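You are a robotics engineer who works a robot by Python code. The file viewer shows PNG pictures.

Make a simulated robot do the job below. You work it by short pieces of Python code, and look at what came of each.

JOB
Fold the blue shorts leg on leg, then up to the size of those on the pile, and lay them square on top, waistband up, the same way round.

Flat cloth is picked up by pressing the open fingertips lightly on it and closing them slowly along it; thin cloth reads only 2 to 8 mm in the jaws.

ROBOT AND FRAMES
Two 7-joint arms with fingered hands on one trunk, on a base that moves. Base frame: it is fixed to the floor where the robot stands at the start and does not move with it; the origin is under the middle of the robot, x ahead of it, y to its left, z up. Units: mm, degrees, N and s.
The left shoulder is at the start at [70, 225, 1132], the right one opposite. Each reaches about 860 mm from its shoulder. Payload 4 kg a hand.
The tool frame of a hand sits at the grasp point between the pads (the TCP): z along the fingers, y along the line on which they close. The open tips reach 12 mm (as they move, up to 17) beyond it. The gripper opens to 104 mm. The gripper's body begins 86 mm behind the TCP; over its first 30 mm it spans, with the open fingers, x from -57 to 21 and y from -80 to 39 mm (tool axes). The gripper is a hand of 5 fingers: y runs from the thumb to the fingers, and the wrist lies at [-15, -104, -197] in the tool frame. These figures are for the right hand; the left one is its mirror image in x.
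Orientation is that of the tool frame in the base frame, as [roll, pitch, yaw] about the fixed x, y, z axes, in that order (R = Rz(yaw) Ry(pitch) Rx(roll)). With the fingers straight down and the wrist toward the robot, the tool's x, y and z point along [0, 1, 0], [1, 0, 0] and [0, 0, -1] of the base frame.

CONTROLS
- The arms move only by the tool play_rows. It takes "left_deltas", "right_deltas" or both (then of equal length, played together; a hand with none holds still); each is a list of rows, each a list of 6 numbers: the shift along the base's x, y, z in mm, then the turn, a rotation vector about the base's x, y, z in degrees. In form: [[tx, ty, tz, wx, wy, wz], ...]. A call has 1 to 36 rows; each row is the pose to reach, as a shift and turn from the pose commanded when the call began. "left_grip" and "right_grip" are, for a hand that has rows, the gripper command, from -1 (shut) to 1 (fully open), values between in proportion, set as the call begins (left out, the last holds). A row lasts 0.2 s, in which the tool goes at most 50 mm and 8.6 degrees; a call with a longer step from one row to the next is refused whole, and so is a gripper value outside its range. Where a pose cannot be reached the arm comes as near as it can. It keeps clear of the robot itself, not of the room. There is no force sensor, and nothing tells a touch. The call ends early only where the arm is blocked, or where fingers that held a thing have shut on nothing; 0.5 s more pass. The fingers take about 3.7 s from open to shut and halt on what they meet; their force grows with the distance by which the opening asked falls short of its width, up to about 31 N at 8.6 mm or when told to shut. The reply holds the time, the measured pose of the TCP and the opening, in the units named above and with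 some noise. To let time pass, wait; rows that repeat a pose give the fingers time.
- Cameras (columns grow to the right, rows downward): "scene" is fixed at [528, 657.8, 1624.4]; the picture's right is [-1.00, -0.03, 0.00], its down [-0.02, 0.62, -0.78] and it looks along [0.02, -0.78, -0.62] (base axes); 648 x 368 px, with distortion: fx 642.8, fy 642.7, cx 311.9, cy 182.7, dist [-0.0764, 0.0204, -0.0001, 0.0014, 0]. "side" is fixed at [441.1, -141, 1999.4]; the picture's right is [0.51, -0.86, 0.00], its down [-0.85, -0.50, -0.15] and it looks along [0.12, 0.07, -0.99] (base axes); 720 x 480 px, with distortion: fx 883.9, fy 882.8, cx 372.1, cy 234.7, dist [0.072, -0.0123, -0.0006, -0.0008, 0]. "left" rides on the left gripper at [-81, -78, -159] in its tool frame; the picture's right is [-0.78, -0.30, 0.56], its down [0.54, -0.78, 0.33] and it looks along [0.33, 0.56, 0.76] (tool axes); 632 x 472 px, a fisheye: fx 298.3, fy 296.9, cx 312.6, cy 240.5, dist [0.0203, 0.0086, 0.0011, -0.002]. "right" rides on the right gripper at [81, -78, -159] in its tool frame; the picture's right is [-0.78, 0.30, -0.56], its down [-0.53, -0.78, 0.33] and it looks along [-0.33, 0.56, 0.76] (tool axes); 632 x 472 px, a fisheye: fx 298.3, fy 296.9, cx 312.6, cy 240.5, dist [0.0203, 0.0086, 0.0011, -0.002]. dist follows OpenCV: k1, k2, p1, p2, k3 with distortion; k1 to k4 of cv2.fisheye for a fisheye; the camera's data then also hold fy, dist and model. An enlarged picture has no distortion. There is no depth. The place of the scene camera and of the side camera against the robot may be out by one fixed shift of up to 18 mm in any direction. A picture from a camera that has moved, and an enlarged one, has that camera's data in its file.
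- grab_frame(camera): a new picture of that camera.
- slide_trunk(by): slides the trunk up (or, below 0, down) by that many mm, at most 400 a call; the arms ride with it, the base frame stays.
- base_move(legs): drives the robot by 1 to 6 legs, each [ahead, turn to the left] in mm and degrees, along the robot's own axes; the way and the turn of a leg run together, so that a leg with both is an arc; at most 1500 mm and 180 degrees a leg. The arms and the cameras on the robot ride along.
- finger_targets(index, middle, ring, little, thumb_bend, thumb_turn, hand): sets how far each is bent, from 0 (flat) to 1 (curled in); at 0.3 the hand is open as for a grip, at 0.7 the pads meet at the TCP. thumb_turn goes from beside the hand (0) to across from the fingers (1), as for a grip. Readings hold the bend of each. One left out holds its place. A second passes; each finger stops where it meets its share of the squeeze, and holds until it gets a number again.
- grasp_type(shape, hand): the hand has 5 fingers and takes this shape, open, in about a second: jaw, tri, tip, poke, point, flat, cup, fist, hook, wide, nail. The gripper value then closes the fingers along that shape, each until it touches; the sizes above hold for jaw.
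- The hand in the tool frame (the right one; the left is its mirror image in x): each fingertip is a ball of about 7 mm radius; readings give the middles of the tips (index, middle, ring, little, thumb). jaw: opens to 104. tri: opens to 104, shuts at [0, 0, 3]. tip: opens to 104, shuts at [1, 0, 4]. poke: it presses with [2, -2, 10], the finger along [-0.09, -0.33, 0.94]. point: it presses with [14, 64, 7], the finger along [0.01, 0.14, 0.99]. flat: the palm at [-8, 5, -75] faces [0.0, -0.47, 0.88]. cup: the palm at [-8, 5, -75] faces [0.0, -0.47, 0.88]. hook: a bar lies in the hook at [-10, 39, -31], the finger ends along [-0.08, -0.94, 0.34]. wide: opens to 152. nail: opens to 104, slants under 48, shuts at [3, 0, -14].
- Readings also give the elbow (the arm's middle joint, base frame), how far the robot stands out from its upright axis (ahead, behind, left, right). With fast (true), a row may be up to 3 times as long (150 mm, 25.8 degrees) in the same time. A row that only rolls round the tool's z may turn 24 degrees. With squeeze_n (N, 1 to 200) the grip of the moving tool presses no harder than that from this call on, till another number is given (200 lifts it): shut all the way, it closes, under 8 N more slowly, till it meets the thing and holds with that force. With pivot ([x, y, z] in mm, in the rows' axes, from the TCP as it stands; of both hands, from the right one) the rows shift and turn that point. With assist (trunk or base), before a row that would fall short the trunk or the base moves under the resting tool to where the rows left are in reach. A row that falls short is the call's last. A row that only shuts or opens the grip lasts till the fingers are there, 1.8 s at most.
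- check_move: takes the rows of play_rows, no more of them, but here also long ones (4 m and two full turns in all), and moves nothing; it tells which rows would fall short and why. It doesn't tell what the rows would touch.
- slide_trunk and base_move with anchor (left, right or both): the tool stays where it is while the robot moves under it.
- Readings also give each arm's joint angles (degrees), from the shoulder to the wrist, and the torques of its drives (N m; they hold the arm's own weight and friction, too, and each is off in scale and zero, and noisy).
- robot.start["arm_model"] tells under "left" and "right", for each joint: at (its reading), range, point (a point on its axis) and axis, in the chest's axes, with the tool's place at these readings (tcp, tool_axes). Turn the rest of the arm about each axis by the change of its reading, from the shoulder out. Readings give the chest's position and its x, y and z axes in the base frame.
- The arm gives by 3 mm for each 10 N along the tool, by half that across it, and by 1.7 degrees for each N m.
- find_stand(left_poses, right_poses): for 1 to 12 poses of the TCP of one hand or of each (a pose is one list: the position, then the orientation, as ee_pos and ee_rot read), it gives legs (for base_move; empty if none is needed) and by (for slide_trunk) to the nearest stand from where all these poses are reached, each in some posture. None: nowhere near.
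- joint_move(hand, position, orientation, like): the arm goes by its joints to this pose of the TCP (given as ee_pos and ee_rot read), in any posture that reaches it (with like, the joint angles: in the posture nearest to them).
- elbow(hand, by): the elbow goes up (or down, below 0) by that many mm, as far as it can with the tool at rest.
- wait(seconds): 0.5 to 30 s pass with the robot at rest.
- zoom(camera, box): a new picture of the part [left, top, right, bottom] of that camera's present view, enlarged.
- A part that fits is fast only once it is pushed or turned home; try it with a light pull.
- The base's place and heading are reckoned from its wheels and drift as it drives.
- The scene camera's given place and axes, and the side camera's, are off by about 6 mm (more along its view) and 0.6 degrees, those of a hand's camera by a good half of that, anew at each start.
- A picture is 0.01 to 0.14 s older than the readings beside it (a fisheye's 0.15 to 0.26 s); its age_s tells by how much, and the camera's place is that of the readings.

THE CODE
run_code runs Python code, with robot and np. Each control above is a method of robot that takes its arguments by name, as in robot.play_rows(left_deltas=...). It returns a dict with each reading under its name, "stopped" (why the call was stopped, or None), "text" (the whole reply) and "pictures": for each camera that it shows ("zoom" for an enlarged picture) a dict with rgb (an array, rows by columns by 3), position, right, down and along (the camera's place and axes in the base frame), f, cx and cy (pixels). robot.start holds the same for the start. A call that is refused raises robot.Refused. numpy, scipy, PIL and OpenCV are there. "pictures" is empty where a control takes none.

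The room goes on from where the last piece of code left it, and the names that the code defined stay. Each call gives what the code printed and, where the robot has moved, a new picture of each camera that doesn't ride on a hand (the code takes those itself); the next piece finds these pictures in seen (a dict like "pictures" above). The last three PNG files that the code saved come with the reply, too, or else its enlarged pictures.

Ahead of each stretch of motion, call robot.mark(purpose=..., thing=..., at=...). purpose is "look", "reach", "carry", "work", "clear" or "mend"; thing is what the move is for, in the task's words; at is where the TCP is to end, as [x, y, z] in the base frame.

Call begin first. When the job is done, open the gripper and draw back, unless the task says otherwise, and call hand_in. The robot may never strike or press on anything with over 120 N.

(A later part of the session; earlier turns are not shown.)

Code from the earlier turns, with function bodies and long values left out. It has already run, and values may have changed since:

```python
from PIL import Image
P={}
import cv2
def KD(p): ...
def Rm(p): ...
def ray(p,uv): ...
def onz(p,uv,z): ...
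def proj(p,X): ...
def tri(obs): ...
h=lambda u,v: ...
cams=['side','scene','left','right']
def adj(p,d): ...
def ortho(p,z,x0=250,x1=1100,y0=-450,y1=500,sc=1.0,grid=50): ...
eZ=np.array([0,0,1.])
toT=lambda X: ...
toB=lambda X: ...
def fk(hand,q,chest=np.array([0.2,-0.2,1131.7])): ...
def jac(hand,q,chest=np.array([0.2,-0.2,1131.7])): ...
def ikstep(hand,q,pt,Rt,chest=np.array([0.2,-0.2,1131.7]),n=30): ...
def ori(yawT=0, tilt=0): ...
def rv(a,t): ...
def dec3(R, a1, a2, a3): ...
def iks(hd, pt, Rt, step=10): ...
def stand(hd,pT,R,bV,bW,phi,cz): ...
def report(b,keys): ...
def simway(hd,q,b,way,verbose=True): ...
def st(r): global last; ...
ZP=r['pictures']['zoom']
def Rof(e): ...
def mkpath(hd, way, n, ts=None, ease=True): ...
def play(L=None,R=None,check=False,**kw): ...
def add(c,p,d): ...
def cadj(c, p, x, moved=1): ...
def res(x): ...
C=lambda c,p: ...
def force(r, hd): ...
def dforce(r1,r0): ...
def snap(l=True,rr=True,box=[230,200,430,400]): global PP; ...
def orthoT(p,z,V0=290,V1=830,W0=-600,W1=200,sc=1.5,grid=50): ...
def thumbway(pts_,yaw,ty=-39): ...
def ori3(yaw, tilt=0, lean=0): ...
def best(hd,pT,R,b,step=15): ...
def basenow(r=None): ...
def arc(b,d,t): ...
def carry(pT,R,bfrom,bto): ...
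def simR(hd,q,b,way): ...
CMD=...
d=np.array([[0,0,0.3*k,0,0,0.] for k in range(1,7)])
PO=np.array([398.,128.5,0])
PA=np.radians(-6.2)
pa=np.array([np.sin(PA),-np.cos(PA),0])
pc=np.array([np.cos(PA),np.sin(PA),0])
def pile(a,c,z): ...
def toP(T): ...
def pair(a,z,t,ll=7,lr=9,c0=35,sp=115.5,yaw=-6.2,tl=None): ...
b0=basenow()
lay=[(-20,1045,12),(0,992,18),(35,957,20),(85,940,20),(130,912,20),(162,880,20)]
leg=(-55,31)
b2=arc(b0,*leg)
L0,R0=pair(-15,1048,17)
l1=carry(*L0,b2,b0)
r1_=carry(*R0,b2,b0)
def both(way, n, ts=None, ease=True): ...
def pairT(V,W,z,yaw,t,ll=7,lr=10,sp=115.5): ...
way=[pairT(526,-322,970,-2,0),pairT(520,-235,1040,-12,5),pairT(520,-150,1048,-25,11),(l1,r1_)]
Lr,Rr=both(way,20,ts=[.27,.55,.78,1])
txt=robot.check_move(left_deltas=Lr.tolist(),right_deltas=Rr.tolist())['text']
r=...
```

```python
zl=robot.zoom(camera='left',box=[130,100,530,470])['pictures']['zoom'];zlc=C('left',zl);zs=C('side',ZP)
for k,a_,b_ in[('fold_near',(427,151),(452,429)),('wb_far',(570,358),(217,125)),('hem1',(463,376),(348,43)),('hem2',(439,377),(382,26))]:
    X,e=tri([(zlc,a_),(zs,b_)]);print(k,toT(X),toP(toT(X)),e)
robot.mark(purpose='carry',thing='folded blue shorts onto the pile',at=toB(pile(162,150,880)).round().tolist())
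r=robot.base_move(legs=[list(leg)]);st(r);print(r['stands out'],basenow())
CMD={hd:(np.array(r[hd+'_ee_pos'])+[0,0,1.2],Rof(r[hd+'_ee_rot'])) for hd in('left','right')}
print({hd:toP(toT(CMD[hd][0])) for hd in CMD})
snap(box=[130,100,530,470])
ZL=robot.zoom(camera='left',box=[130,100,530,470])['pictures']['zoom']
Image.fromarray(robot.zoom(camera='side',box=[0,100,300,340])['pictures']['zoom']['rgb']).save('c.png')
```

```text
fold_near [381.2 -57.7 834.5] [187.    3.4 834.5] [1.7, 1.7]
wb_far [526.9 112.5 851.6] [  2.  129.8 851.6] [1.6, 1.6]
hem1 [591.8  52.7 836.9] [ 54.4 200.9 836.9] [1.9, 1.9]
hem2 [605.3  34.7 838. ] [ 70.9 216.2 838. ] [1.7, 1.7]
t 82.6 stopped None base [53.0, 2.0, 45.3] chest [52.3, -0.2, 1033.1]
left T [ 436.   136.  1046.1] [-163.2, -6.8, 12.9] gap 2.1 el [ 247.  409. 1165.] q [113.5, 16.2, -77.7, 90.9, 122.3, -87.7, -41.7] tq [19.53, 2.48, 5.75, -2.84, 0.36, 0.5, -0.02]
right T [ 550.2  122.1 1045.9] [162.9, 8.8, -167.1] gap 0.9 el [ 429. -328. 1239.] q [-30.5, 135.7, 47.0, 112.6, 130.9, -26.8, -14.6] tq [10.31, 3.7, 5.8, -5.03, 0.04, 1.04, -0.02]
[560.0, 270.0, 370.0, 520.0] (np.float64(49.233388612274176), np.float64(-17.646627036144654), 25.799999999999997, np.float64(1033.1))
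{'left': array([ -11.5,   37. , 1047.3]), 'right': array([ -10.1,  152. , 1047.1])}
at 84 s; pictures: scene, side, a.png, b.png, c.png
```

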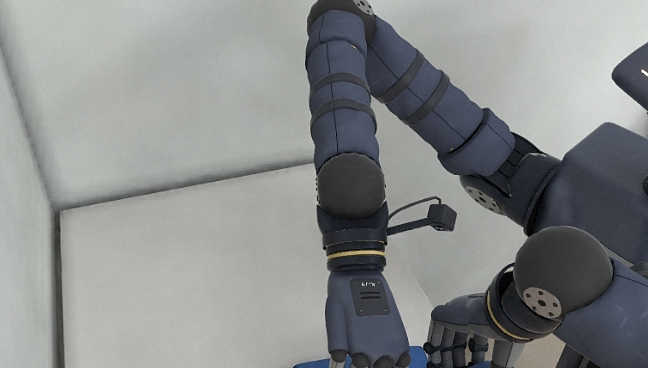

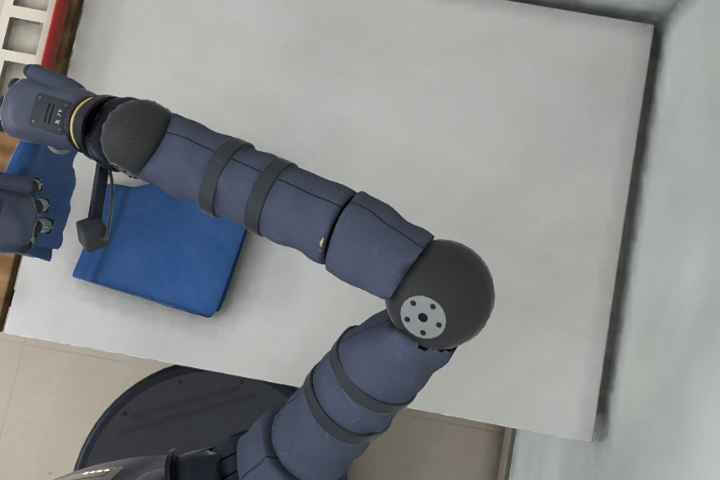

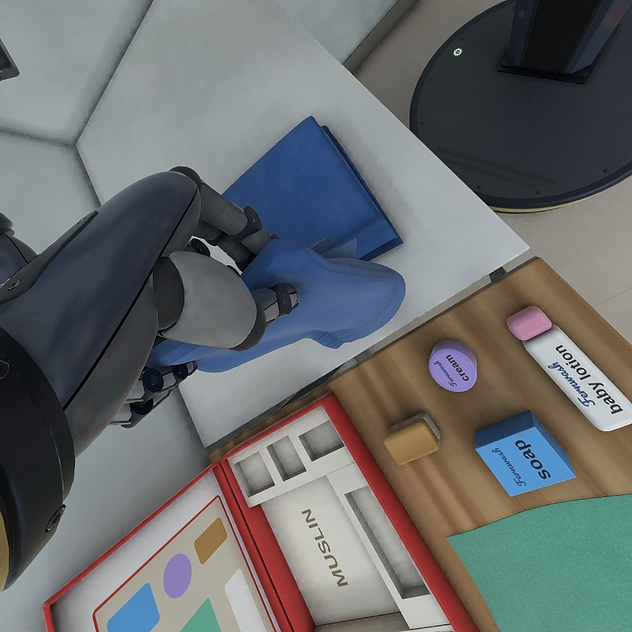

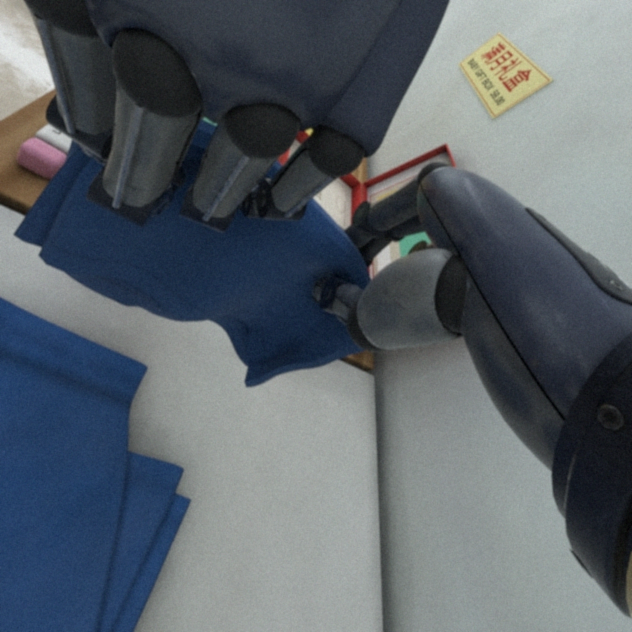

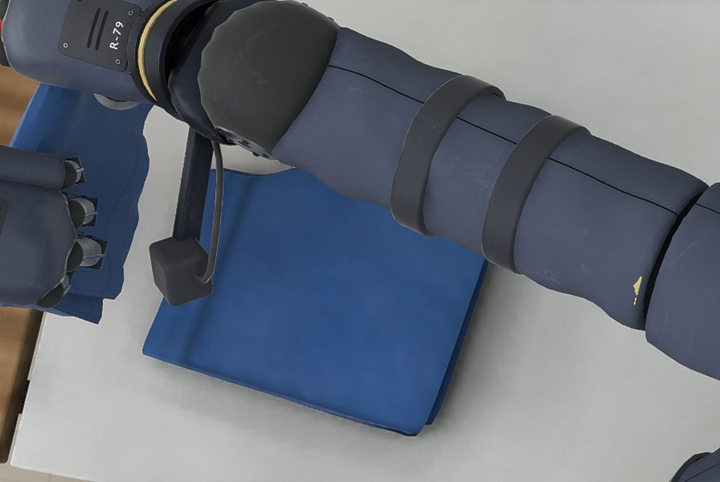

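```python
zr=C('right',robot.zoom(camera='right',box=[102,100,502,470])['pictures']['zoom']);zl2=C('left',ZL);zs2=C('side',robot.zoom(camera='side',box=[0,100,300,340])['pictures']['zoom'])
for k,o in dict(wb_far=[(zr,(147,368)),(zs,(217,125))],hem1=[(zr,(183,467)),(zs,(348,43))],hem2=[(zr,(190,499)),(zs,(382,26))],fold_near=[(zl2,(312,116)),(zs,(452,429))],
   tcorner=[(zl2,(529,247)),(zs2,(9,466))],
   hangA=[(zr,(17,235)),(zs2,(99,323))],hangB=[(zr,(41,254)),(zs2,(120,298))]).items():
    X,e=tri(o);print(k,toT(X),toP(toT(X)),e)
print('tcorner side',toT(onz(zs2,[(9,466)],801)),'left',toT(onz(zl2,[(529,247)],801)))
print('farcorner side',toT(onz(C('side',P['side']),[(654,24)],801)),'left',toT(onz(zl2,[(77,147)],801)))
print('wb near low',toP(toT(onz(zl2,[(403,243)],808))))
for z in(930,950,970):print('outer hem',z,toP(toT(onz(zr,[(246,386),(215,321),(130,305)],z))).tolist())
for z in(870,890):print('waist',z,toP(toT(onz(zl2,[(405,285),(335,348),(370,335)],z))).round().tolist())
Image.fromarray(robot.zoom(camera='left',box=[290,160,430,330])['pictures']['zoom']['rgb']).save('a.png')
```

```text
wb_far [523.9 105.7 863.1] [  9.1 127.6 863.1] [1.5, 1.5]
hem1 [588.8  48.8 843.7] [ 58.7 198.3 843.7] [0.6, 0.6]
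hem2 [601.5  30.  847. ] [ 75.9 213.  847. ] [1.1, 1.1]
fold_near [380.9 -58.7 844.7] [187.9   3.2 844.7] [1.3, 1.3]
tcorner [309.9 213.3 807.4] [-74.8 -96.7 807.4] [1.2, 1.2]
hangA [408.4 127.2 936.4] [  0.2  10.5 936.4] [1.0, 1.0]
hangB [424.5 109.1 963. ] [ 16.4  28.5 963. ] [0.2, 0.2]
tcorner side [[308.4 216.  801. ]] left [[310.7 213.8 801. ]]
farcorner side [[ 901.8 -578.9  801. ]] left [[ 900.2 -570.6  801. ]]
wb near low [[ -9.    4.9 808. ]]
outer hem 930 [[16.92197385964893, 182.232922958837, 930.0], [-15.678738263692152, 137.87975400701114, 930.0], [3.4631437696410794, 80.45472121052283, 930.0]]
outer hem 950 [[24.908240300255606, 171.02898659813616, 950.0], [-4.854074267795384, 130.53744882313657, 950.0], [12.621210086275417, 78.11215566685402, 950.0]]
outer hem 970 [[32.894506740862354, 159.82505023743528, 970.0], [5.970589728101415, 123.19514363926199, 970.0], [21.77927640290973, 75.76959012318525, 970.0]]
waist 870 [[-51.0, 16.0, 870.0], [-77.0, 123.0, 870.0], [-80.0, 77.0, 870.0]]
waist 890 [[-50.0, 12.0, 890.0], [-75.0, 112.0, 890.0], [-78.0, 69.0, 890.0]]
at 84 s; pictures: a.png
```

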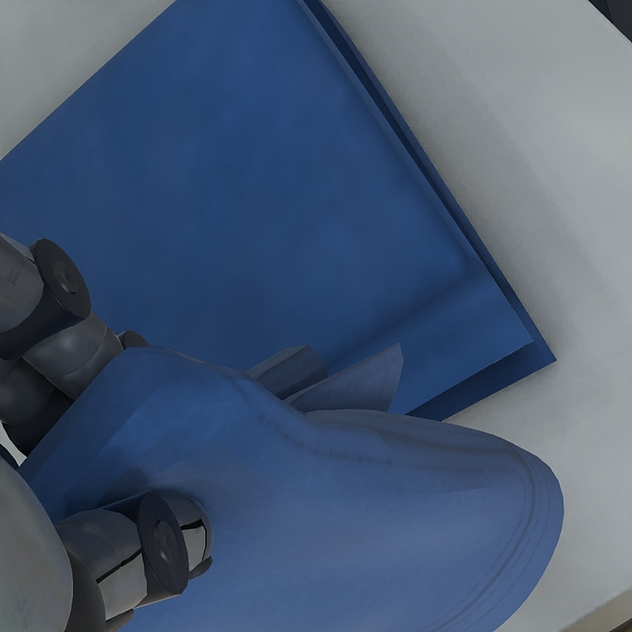

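```python
way=[pair(-8,1003,18),pair(6,968,20),pair(42,945,20),pair(100,926,20)]
Lr,Rr=both(way,14,ts=[.26,.47,.69,1])
txt=robot.check_move(left_deltas=Lr.tolist(),right_deltas=Rr.tolist())['text'];print(txt[:300])
if txt.startswith('every row'):
    r=play(Lr,Rr);print(r['left_fingertips'],r['right_fingertips'])
    snap(box=[130,100,530,470])
    Image.fromarray(robot.zoom(camera='side',box=[0,100,300,340])['pictures']['zoom']['rgb']).save('c.png')
```

```text
span 115.2 115.5
every row is in reach
left fingertips at the last pose, as now bent (base frame): [[387.0, 156.0, 917.0], [403.0, 160.0, 919.0], [418.0, 168.0, 926.0], [432.0, 166.0, 940.0], [387.0, 172.0, 926.0]]
right fingertips at the last pose, as now bent (base frame): [[491.0, 203.0, 923.0], [506.0, 202.0, 92
t 87.0 stopped None base [52.9, 2.0, 45.3] chest [52.8, -0.4, 1032.5]
left T [422.5  24.6 924.4] [-160.2, -7.2, 13.3] gap 1.8 el [ 300.  347. 1134.] q [107.7, 2.4, -86.6, 99.7, 108.8, -72.3, -25.2] tq [18.27, 2.95, 6.3, -1.82, 0.18, 0.62, 0.03]
right T [537.4  12.4 924.4] [160.1, 8.9, -166.5] gap 0.9 el [ 405. -436. 1137.] q [-24.3, 110.5, 24.9, 130.2, 115.9, -20.6, -24.6] tq [7.16, 8.15, 6.37, -2.55, 0.19, 0.9, -0.06]
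err {'left': [0.5, -0.7, -1.6], 'right': [0.6, -0.4, -1.6]}
[[-6.7, 9.5, 3.8], [10.7, 9.5, 4.0], [27.5, 3.8, 0.2], [42.7, 4.3, -12.3], [-1.0, -7.7, 2.5]] [[8.2, 12.9, 4.9], [-5.7, 9.4, 5.9], [-26.9, 0.7, 1.3], [-42.2, 2.7, -12.1], [5.3, -7.5, 1.5]]
at 87 s; pictures: scene, side, a.png, b.png, c.png
```

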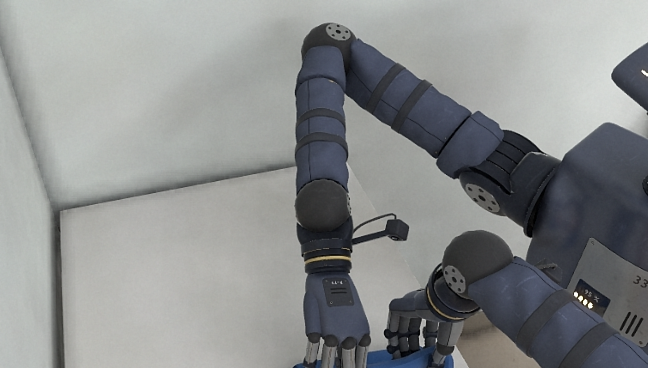

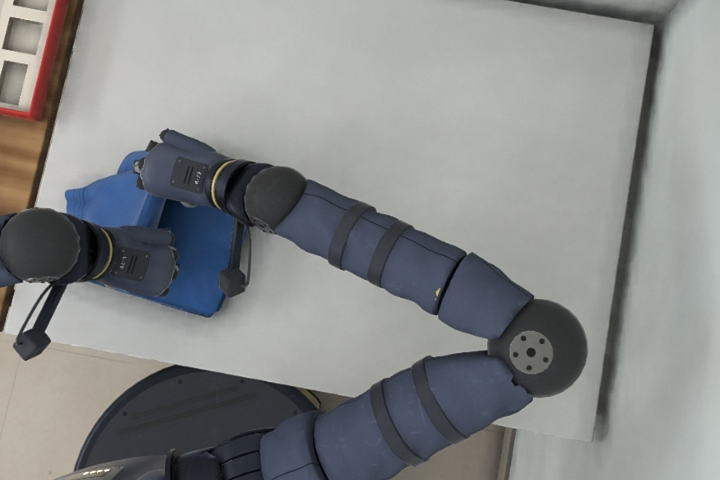

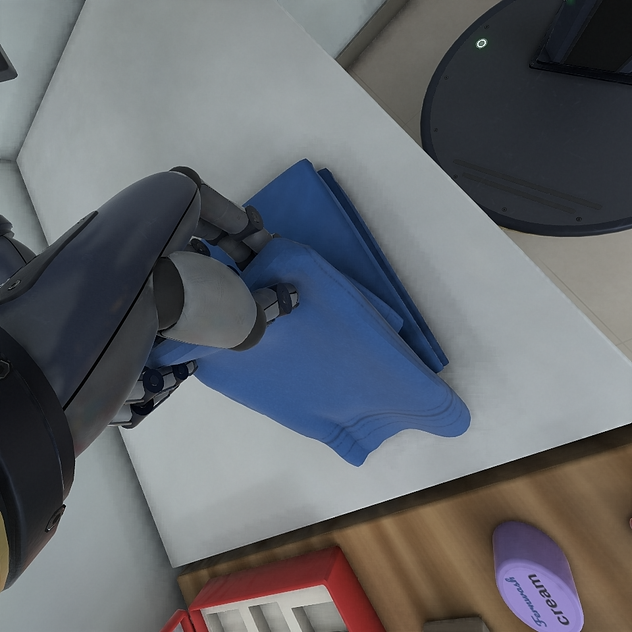

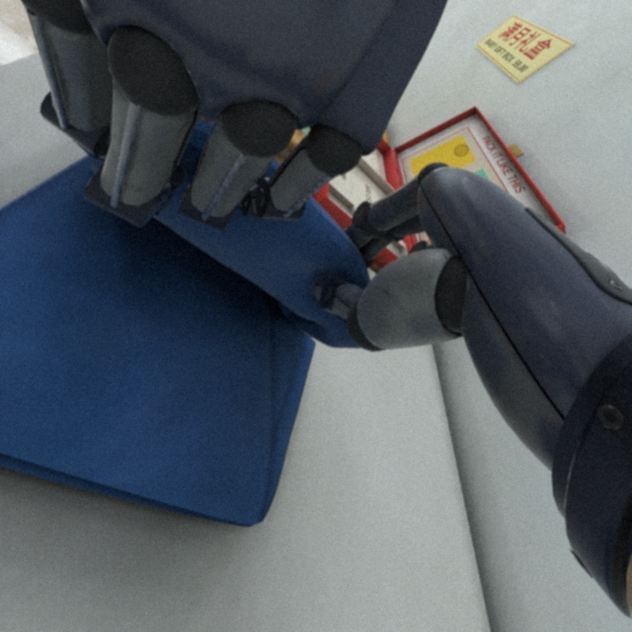

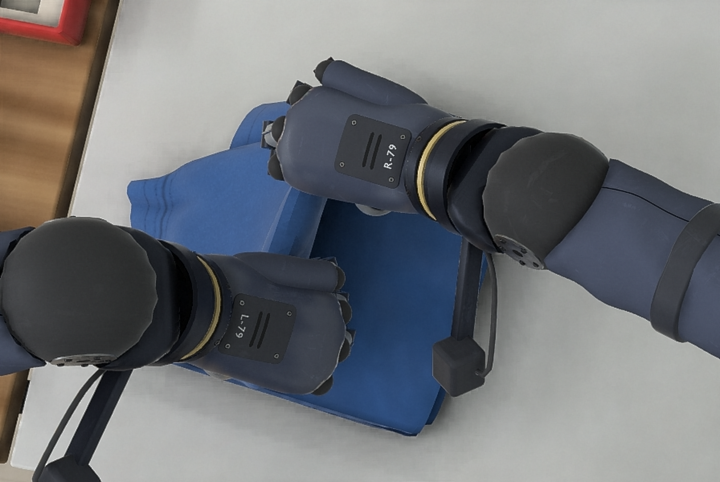

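```python
zl2=C('left',robot.zoom(camera='left',box=[130,100,530,470])['pictures']['zoom'])
X,e=tri([(zl2,(360,466)),(zs2,(130,183))]);print(toP(toT(X)),e)
for z in(840,855,870):print(z,toP(toT(onz(zl2,[(470,418),(452,437),(402,326),(400,345)],z))).round().tolist())
way=[pair(132,907,20),pair(156,882,20)]
Lr,Rr=both(way,7)
txt=robot.check_move(left_deltas=Lr.tolist(),right_deltas=Rr.tolist())['text'];print(txt[:100])
if txt.startswith('every row'):
    r0=last;r=play(Lr,Rr);dforce(r,r0)
    snap(box=[130,100,530,470])
    Image.fromarray(robot.zoom(camera='side',box=[0,100,300,340])['pictures']['zoom']['rgb']).save('c.png')
```

```text
[-50.6 105.7 838.2] [0.3, 0.3]
840 [[-36.0, 5.0, 840.0], [-45.0, 24.0, 840.0], [35.0, 12.0, 840.0], [23.0, 21.0, 840.0]]
855 [[-29.0, 1.0, 855.0], [-37.0, 18.0, 855.0], [37.0, 8.0, 855.0], [26.0, 16.0, 855.0]]
870 [[-22.0, -3.0, 870.0], [-30.0, 13.0, 870.0], [40.0, 3.0, 870.0], [30.0, 11.0, 870.0]]
span 115.5 115.5
every row is in reach
left fingertips at the last pose, as now bent (base frame): [[398.0, 101.0, 87
t 89.1 stopped None base [53.0, 2.0, 45.3] chest [52.6, -0.3, 1032.9]
left T [416.3 -30.5 880.8] [-160.2, -7.2, 13.3] gap 1.8 el [ 322.  300. 1121.] q [105.7, -6.5, -90.7, 97.6, 104.0, -66.9, -19.4] tq [16.3, 2.95, 6.01, -1.87, 0.16, 0.6, -0.07]
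right T [531.4 -43.7 880.6] [160.0, 9.0, -166.6] gap 0.9 el [ 362. -481.  996.] q [-14.6, 83.1, 17.7, 132.4, 102.5, -41.0, -28.9] tq [5.33, 10.11, 5.99, -0.34, 0.21, 0.96, -0.03]
err {'left': [0.3, -0.1, -1.2], 'right': [0.6, -0.8, -1.4]}
left dF [ 0.2 -1.3 -3.4] dtq [-2.   0.  -0.3 -0.1 -0.  -0.  -0.1]
right dF [-5.6  0.1 -0.2] dtq [-1.8  2.  -0.4  2.2  0.   0.1  0. ]
at 90 s; pictures: scene, side, a.png, b.png, c.png
```

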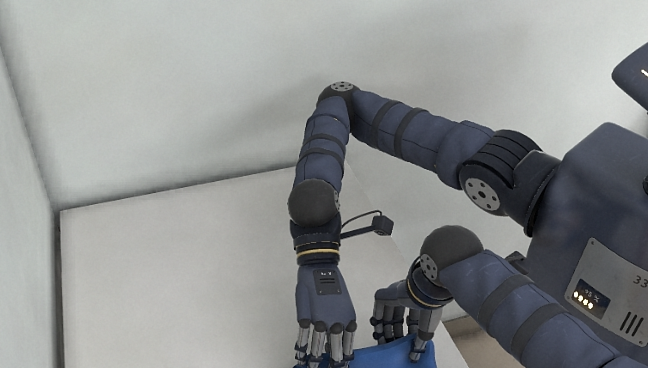

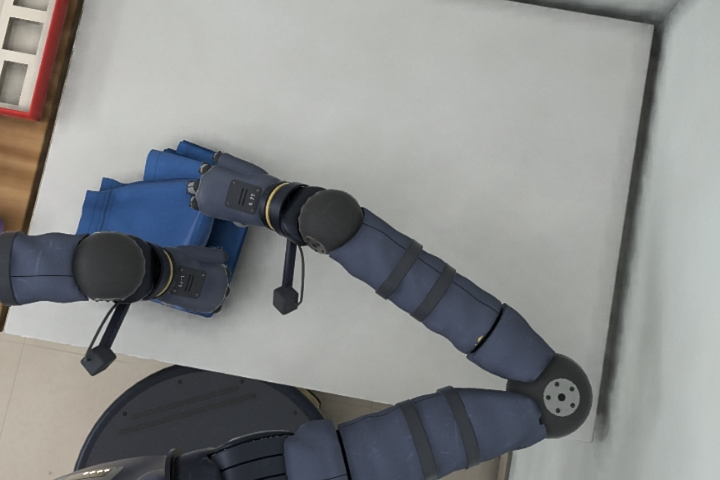

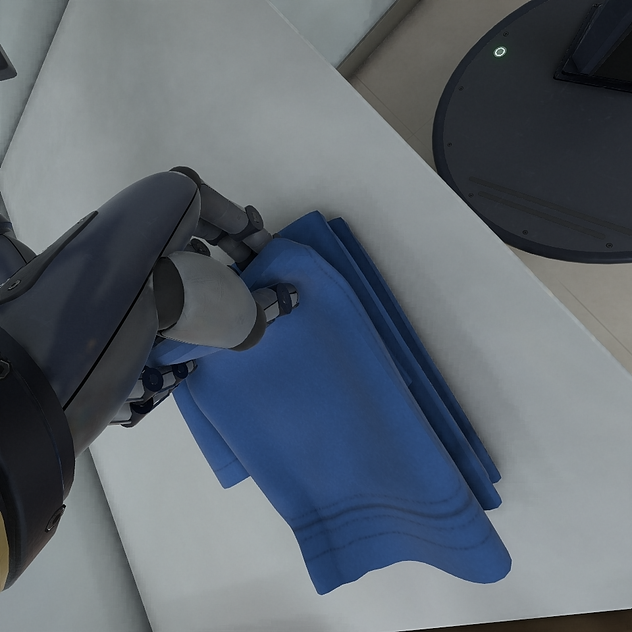

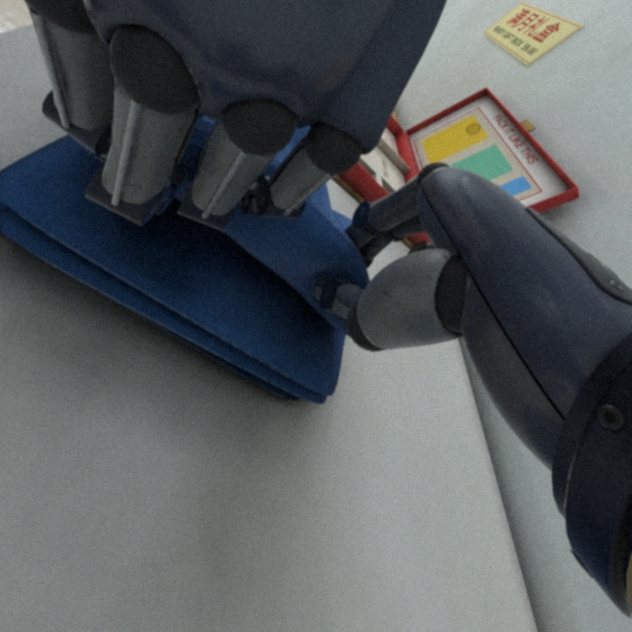

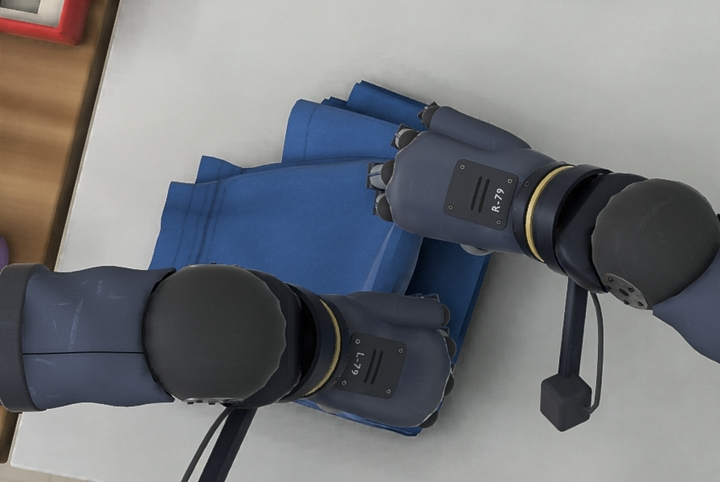

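```python
OUT=np.array([(398,128.5),(527,113),(529,80),(540,53),(587,49),(583,33),(602,30),(582,-70),(570,-85),(379,-61)])
def orthoP(p,z,sc=3,a0=-50,a1=250,c0=-40,c1=260):
    A,Cc=np.meshgrid(np.arange(a0,a1,1/sc),np.arange(c1,c0,-1/sc))
    T=PO+A.reshape(-1,1)*pa+Cc.reshape(-1,1)*pc+[0,0,z]
    uv=proj(p,toB(T)).reshape(A.shape+(2,)).astype(np.float32)
    im=cv2.remap(np.ascontiguousarray(p['rgb']),uv[...,0],uv[...,1],cv2.INTER_CUBIC);ov=im.copy()
    for x in range(a0,a1,25):
        u=int((x-a0)*sc);cv2.line(ov,(u,0),(u,im.shape[0]),(255,255,0),1);cv2.putText(im,str(x),(u+2,12),0,0.45,(255,0,0),1)
    for y in range(-25,c1,25):
        v=int((c1-y)*sc);cv2.line(ov,(0,v),(im.shape[1],v),(255,255,0),1);cv2.putText(im,str(y),(2,v-2),0,0.45,(255,0,0),1)
    im=cv2.addWeighted(im,0.85,ov,0.15,0)
    o=toP(np.c_[OUT,np.zeros(len(OUT))]);cv2.polylines(im,[np.c_[(o[:,0]-a0)*sc,(c1-o[:,1])*sc].round().astype(np.int32)],True,(255,60,60),1)
    return im
zs3=C('side',robot.zoom(camera='side',box=[0,100,300,340])['pictures']['zoom'])
zl3=C('left',robot.zoom(camera='left',box=[130,100,530,470])['pictures']['zoom'])
for k,o in dict(top_far=[(zs3,(171,182)),(zl3,(322,594))],hem_out=[(zs3,(298,99)),(zl3,(225,488))],pile_nearwb=[(zs,(139,335)),(zl3,(501,504))],pile_nearfold=[(zs,(452,429)),(zl3,(318,211))]).items():
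    X,e=tri(o);print(k,toP(toT(X)),e)
Image.fromarray(orthoP(zs3,868)).save('a.png');Image.fromarray(orthoP(C('left',PP['left']),862)).save('b.png')
```

```text
top_far [ -8.4 110.6 881.6] [0.2, 0.2]
hem_out [ 43.7 190.3 856.3] [0.6, 0.6]
pile_nearwb [  0.2   0.9 846.6] [0.7, 0.7]
pile_nearfold [188.5   2.8 849.7] [1.0, 1.0]
at 90 s; pictures: a.png, b.png
```

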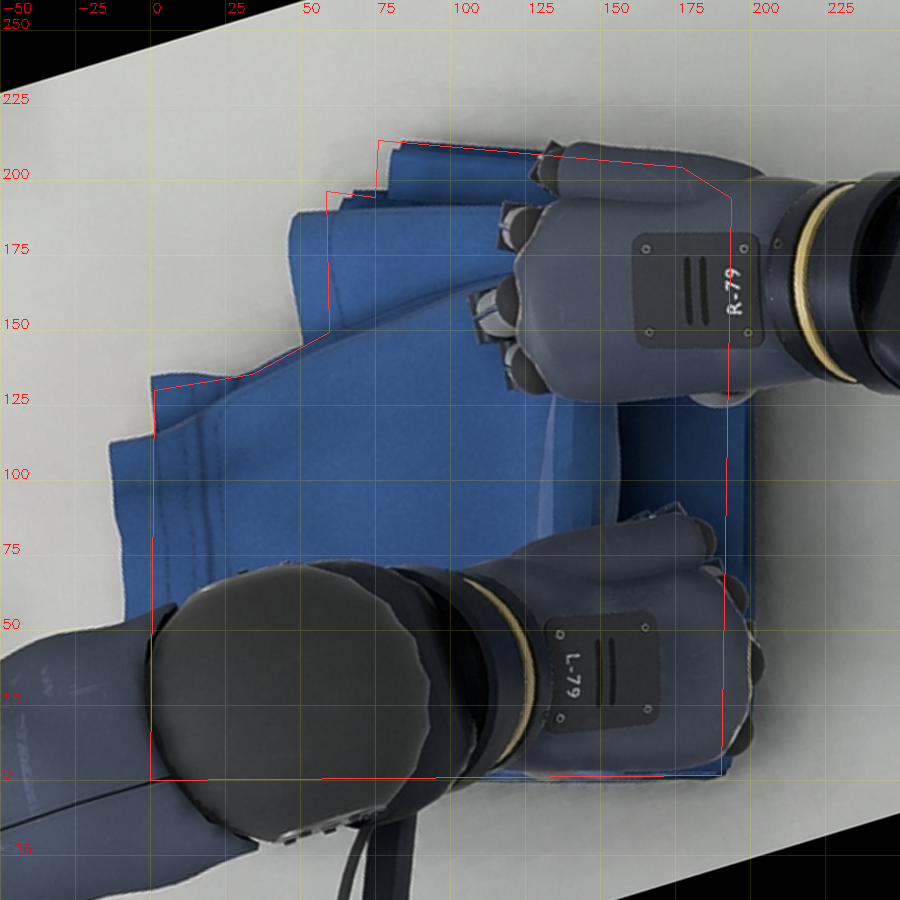

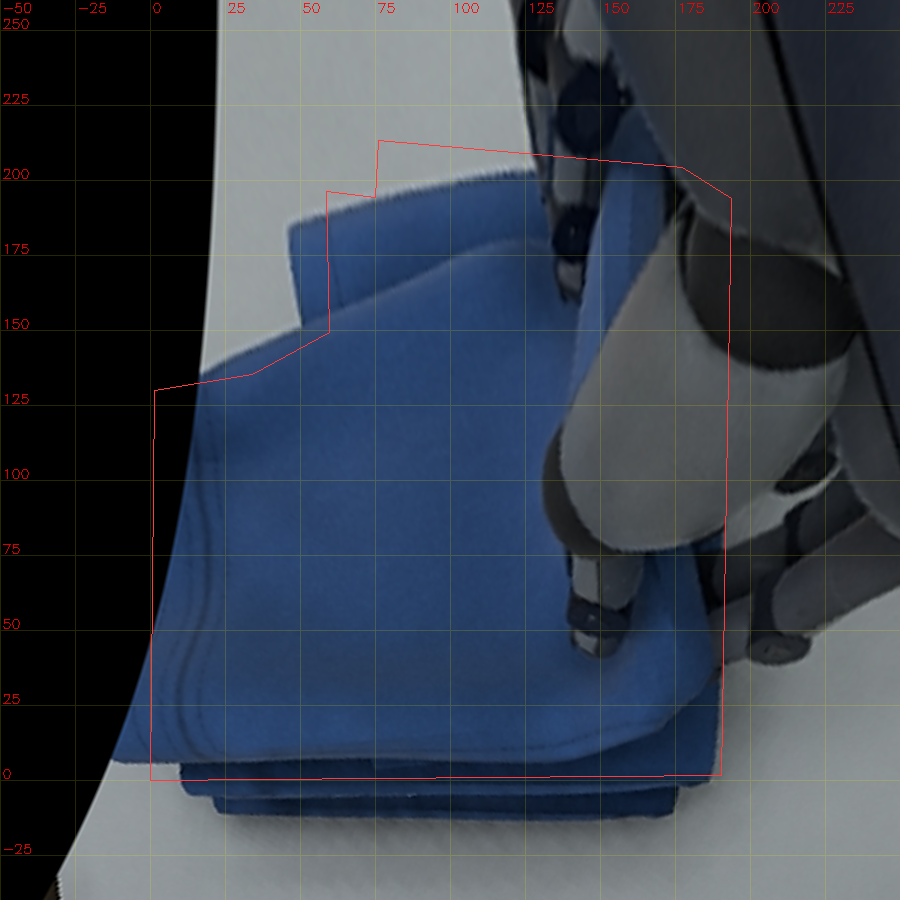

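```python
Lr,Rr=both([pair(162.5,877,20,c0=34)],3)
r=play(Lr,Rr)
robot.mark(purpose='clear',thing='fold of the blue shorts on the pile',at=toB(pile(197,150,882)).round().tolist())
way=[pair(178,878,11,c0=34),pair(197,881,4,c0=34)]
simR('right',last['right_joint angles'],basenow(),[w[1] for w in way])
Lr,Rr=both(way,13,ts=[.5,1],ease=False)
txt=robot.check_move(left_deltas=Lr.tolist(),right_deltas=Rr.tolist())['text'];print(txt[:100])
if txt.startswith('every row') and last['right_elbow'][2]>940:
    r=play(Lr,Rr,left_grip=0.4,right_grip=0.4)
snap(box=[130,100,530,470])
Image.fromarray(robot.zoom(camera='side',box=[0,100,300,340])['pictures']['zoom']['rgb']).save('c.png')
```

```text
span 115.5 115.5
t 90.4 stopped None base [52.9, 2.0, 45.3] chest [52.8, -0.5, 1032.9]
left T [414.9 -37.8 875.4] [-160.2, -7.3, 13.2] gap 1.8 el [ 324.  294. 1119.] q [105.4, -7.6, -91.1, 97.3, 103.3, -66.4, -18.7] tq [16.22, 3.36, 6.24, -1.9, 0.18, 0.71, 0.05]
right T [529.4 -49.7 875.7] [160.1, 8.9, -166.5] gap 0.9 el [ 356. -481.  976.] q [-16.0, 79.3, 20.1, 132.8, 101.1, -44.2, -29.6] tq [4.77, 9.79, 5.94, 0.34, 0.21, 0.75, -0.08]
err {'left': [0.6, -1.0, -1.6], 'right': [0.3, -0.5, -1.3]}
right [527. -65. 878.] [-15.  86.  21. 133.  99. -49. -22.] 0.0 el [ 367. -481. 1015.] minW -482 margin 11
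right [525. -83. 881.] [-14.  89.  23. 133.  99. -56. -19.] 0.0 el [ 370. -479. 1030.] minW -481 margin 11
span 115.5 115.5
every row is in reach
left fingertips at the last pose, as now bent (base frame): [[407.0, 59.0, 874
t 94.4 stopped None base [52.9, 2.0, 45.2] chest [52.8, -0.3, 1033.1]
left T [410.5 -72.  879.6] [-176.1, -6.9, 13.4] gap 71.4 el [ 325.  318. 1079.] q [98.0, -4.0, -87.8, 99.4, 103.4, -57.0, -22.0] tq [17.05, 2.77, 6.81, -0.49, 0.15, 0.98, -0.14]
right T [525.7 -84.1 879.2] [176.0, 8.9, -166.7] gap 73.2 el [ 370. -479. 1026.] q [-14.1, 88.2, 22.9, 133.4, 98.6, -56.0, -19.0] tq [5.02, 10.19, 5.77, -0.84, 0.23, 0.84, -0.06]
err {'left': [-0.0, -0.9, -1.4], 'right': [0.3, -0.6, -1.8]}
at 94 s; pictures: scene, side, a.png, b.png, c.png
```

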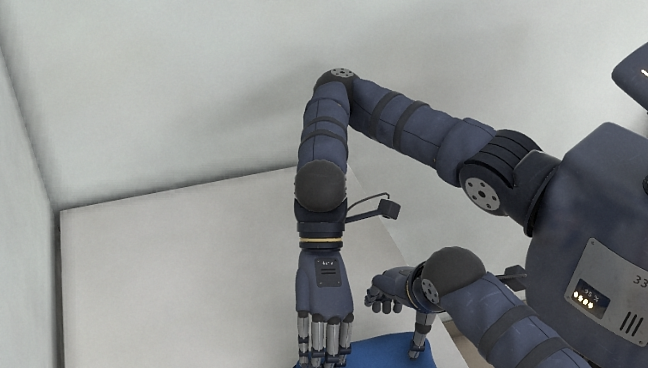

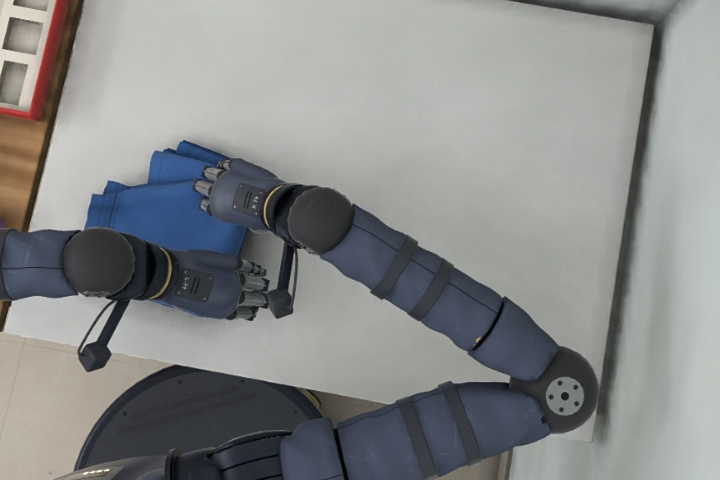

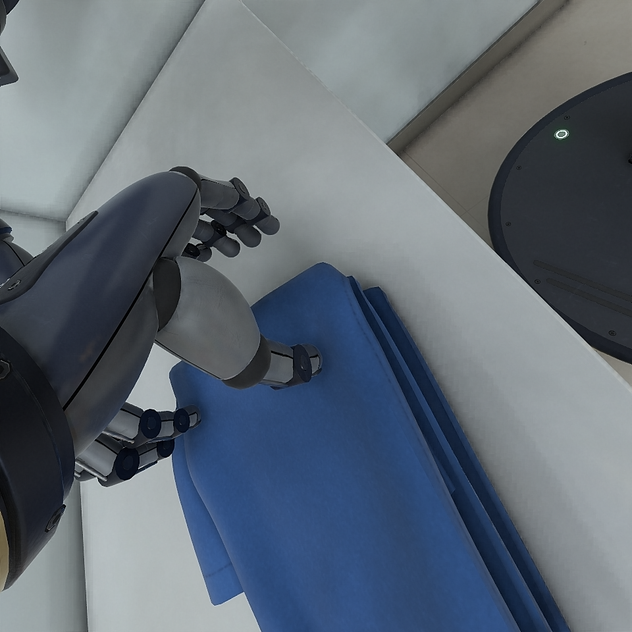

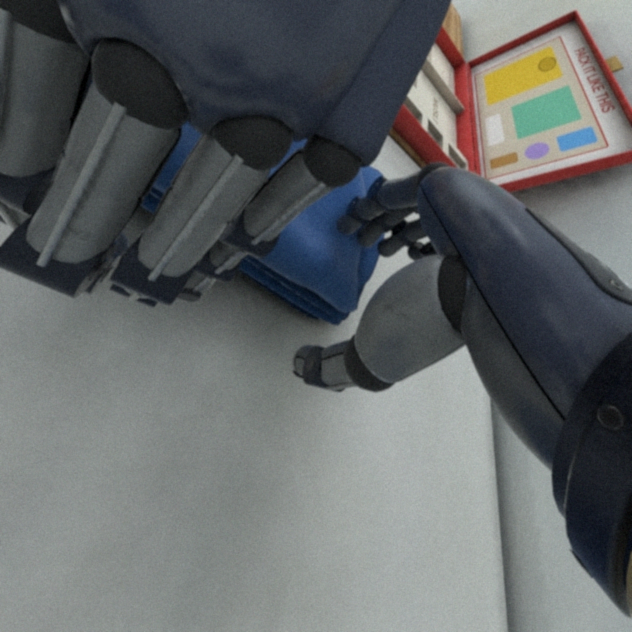

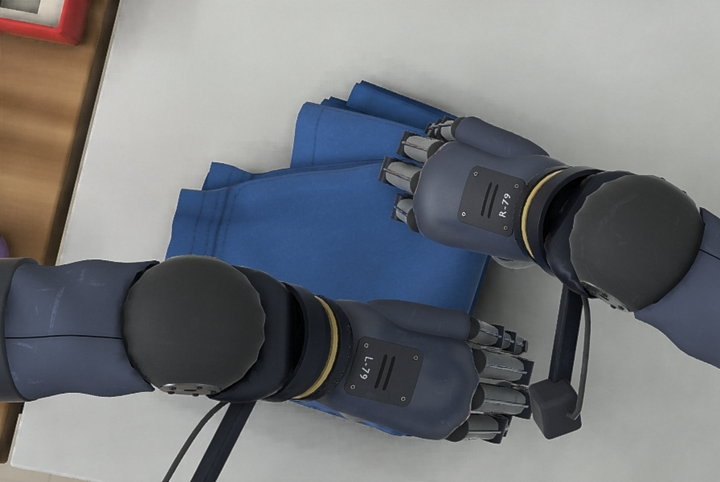

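```python
robot.mark(purpose='clear',thing='folded blue shorts on the pile',at=toB([560,-250,990]).round().tolist())
L1,R1=pair(197,925,4,c0=34)
wl=[L1,((420,30,985),ori3(-85,0,3)),((440,175,1015),ori3(-70,0,0))]
wr=[R1,((540,-160,970),ori3(75,0,5)),((560,-250,990),ori3(60,0,0))]
simR('left',last['left_joint angles'],basenow(),wl);simR('right',last['right_joint angles'],basenow(),wr)
Lr=mkpath('left',wl,14,ts=[.27,.62,1]);Rr=mkpath('right',wr,14,ts=[.27,.62,1])
txt=robot.check_move(left_deltas=Lr.tolist(),right_deltas=Rr.tolist())['text'];print(txt[:100])
if txt.startswith('every row'):
    r=play(Lr,Rr,left_grip=1,right_grip=1);print(r['stands out'])
PP={c:robot.grab_frame(camera=c)['pictures'][c] for c in cams}
zf=robot.zoom(camera='side',box=[50,130,290,340])['pictures']['zoom']
Image.fromarray(orthoP(C('side',zf),872)).save('a.png')
Image.fromarray(PP['left']['rgb']).resize((1264,944),Image.LANCZOS).save('b.png')
Image.fromarray(PP['right']['rgb']).resize((1264,944),Image.LANCZOS).save('c.png')
```

```text
left [411. -71. 925.] [102.  -4. -83.  98. 108. -61. -22.] 0.0 el [ 322.  317. 1102.] minW 0 margin 19
left [420  30 985] [103.  13. -77. 102. 116. -67. -21.] 0.0 el [ 276.  403. 1109.] minW 0 margin 36
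left [ 440  175 1015] [103.  31. -75.  99. 120. -75. -23.] 0.0 el [ 204.  476. 1106.] minW 0 margin 40
right [525. -83. 925.] [-10.  93.  27. 132. 106. -59. -18.] 0.0 el [ 373. -477. 1055.] minW -480 margin 12
right [ 540 -160  970] [ -4.  81.  37. 124. 108. -84. -15.] 0.0 el [ 365. -480.  995.] minW -481 margin 20
right [ 560 -250  990] [  -3.   74.   49.  114.  103. -102.  -11.] 0.0 el [ 357. -476.  956.] minW -480 margin 13
every row is in reach
left fingertips at the last pose, as now bent (base frame): [[379.0, 274.0, 10
t 97.7 stopped None base [52.9, 2.0, 45.2] chest [52.6, -0.3, 1033.3]
left T [ 439.8  174.9 1013.7] [-180.0, 0.0, 39.3] gap 98.7 el [ 201.  476. 1111.] q [104.5, 31.1, -77.1, 99.1, 121.0, -73.7, -23.9] tq [18.85, 0.96, 5.77, -1.63, 0.36, 0.94, -0.06]
right T [ 559.4 -250.8  988.2] [-179.9, -0.1, 169.3] gap 97.2 el [ 360. -473.  951.] q [-1.9, 73.0, 48.8, 114.6, 102.2, -103.1, -10.8] tq [4.27, 13.13, 4.48, -0.26, 0.15, 0.71, -0.1]
err {'left': [-0.2, -0.1, -1.3], 'right': [-0.6, -0.8, -1.8]}
[510.0, 270.0, 450.0, 610.0]
at 101 s; pictures: scene, side, a.png, b.png, c.png
```

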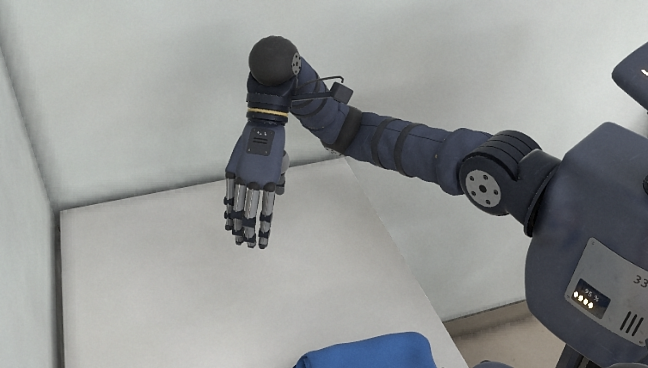

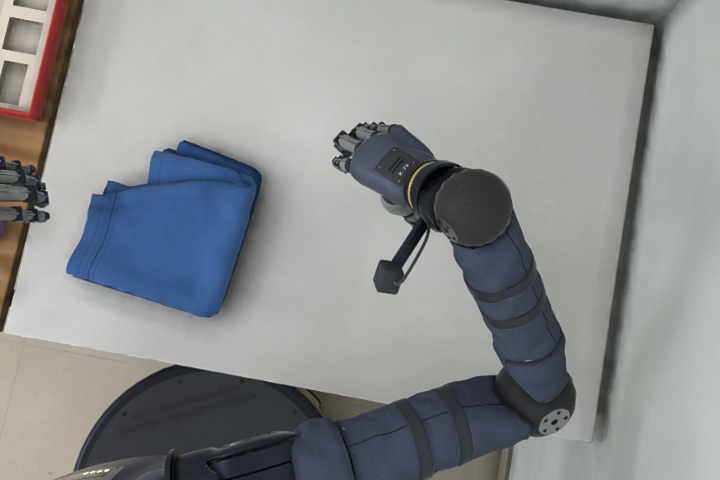

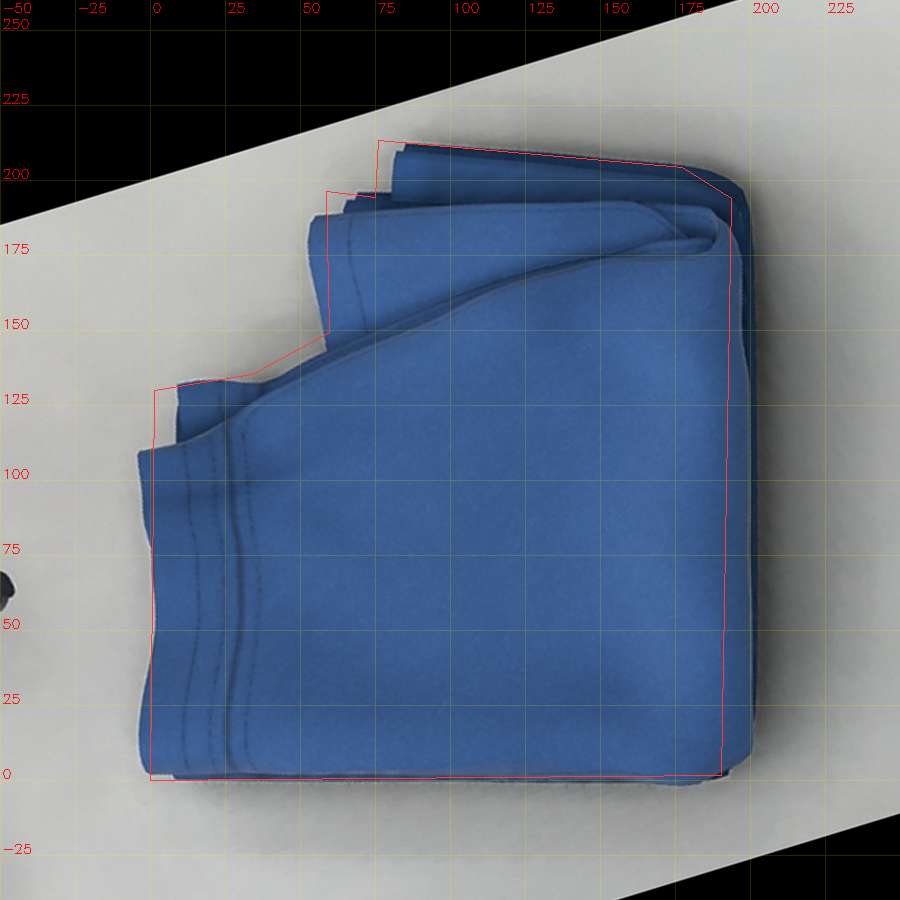

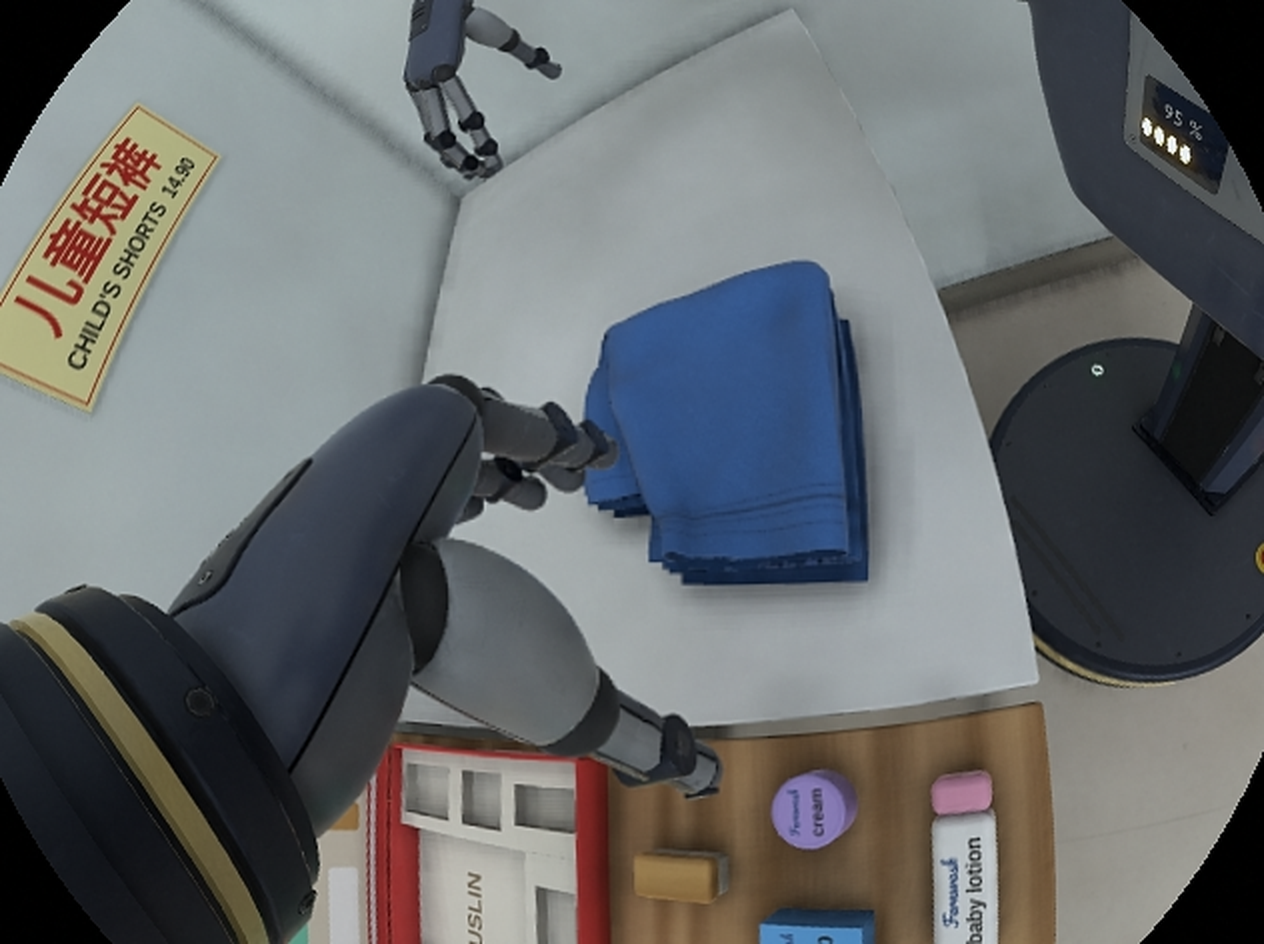

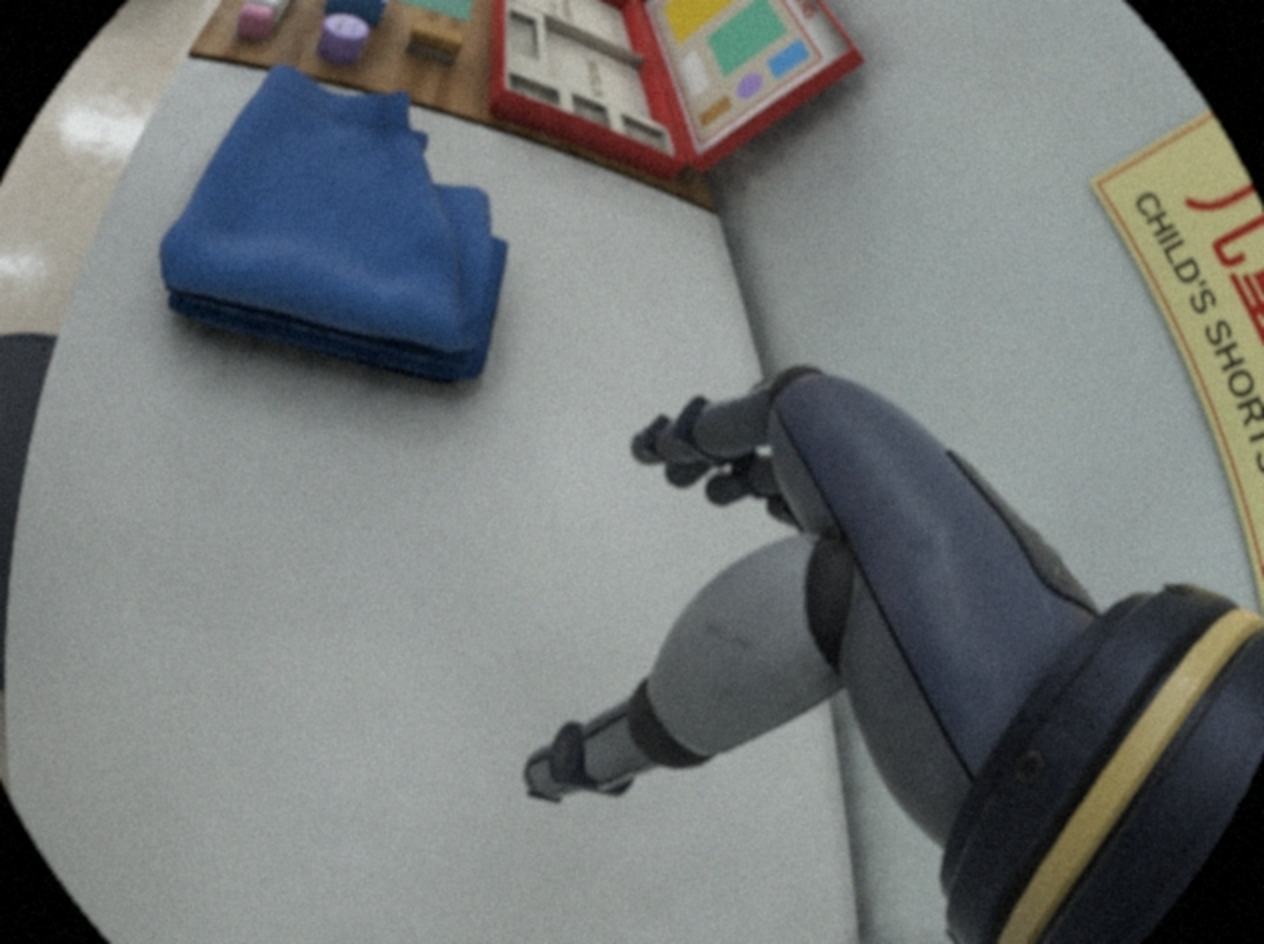

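```python
Image.fromarray(robot.zoom(camera='left',box=[280,120,450,305])['pictures']['zoom']['rgb']).resize((1100,1100),Image.LANCZOS).save('a.png')
Image.fromarray(robot.zoom(camera='right',box=[70,20,270,200])['pictures']['zoom']['rgb']).resize((1000,1000),Image.LANCZOS).save('b.png')
Image.fromarray(robot.zoom(camera='scene',box=[280,310,450,368])['pictures']['zoom']['rgb']).resize((1296,744),Image.LANCZOS).save('c.png')
```

```text
at 105 s; pictures: a.png, b.png, c.png
```

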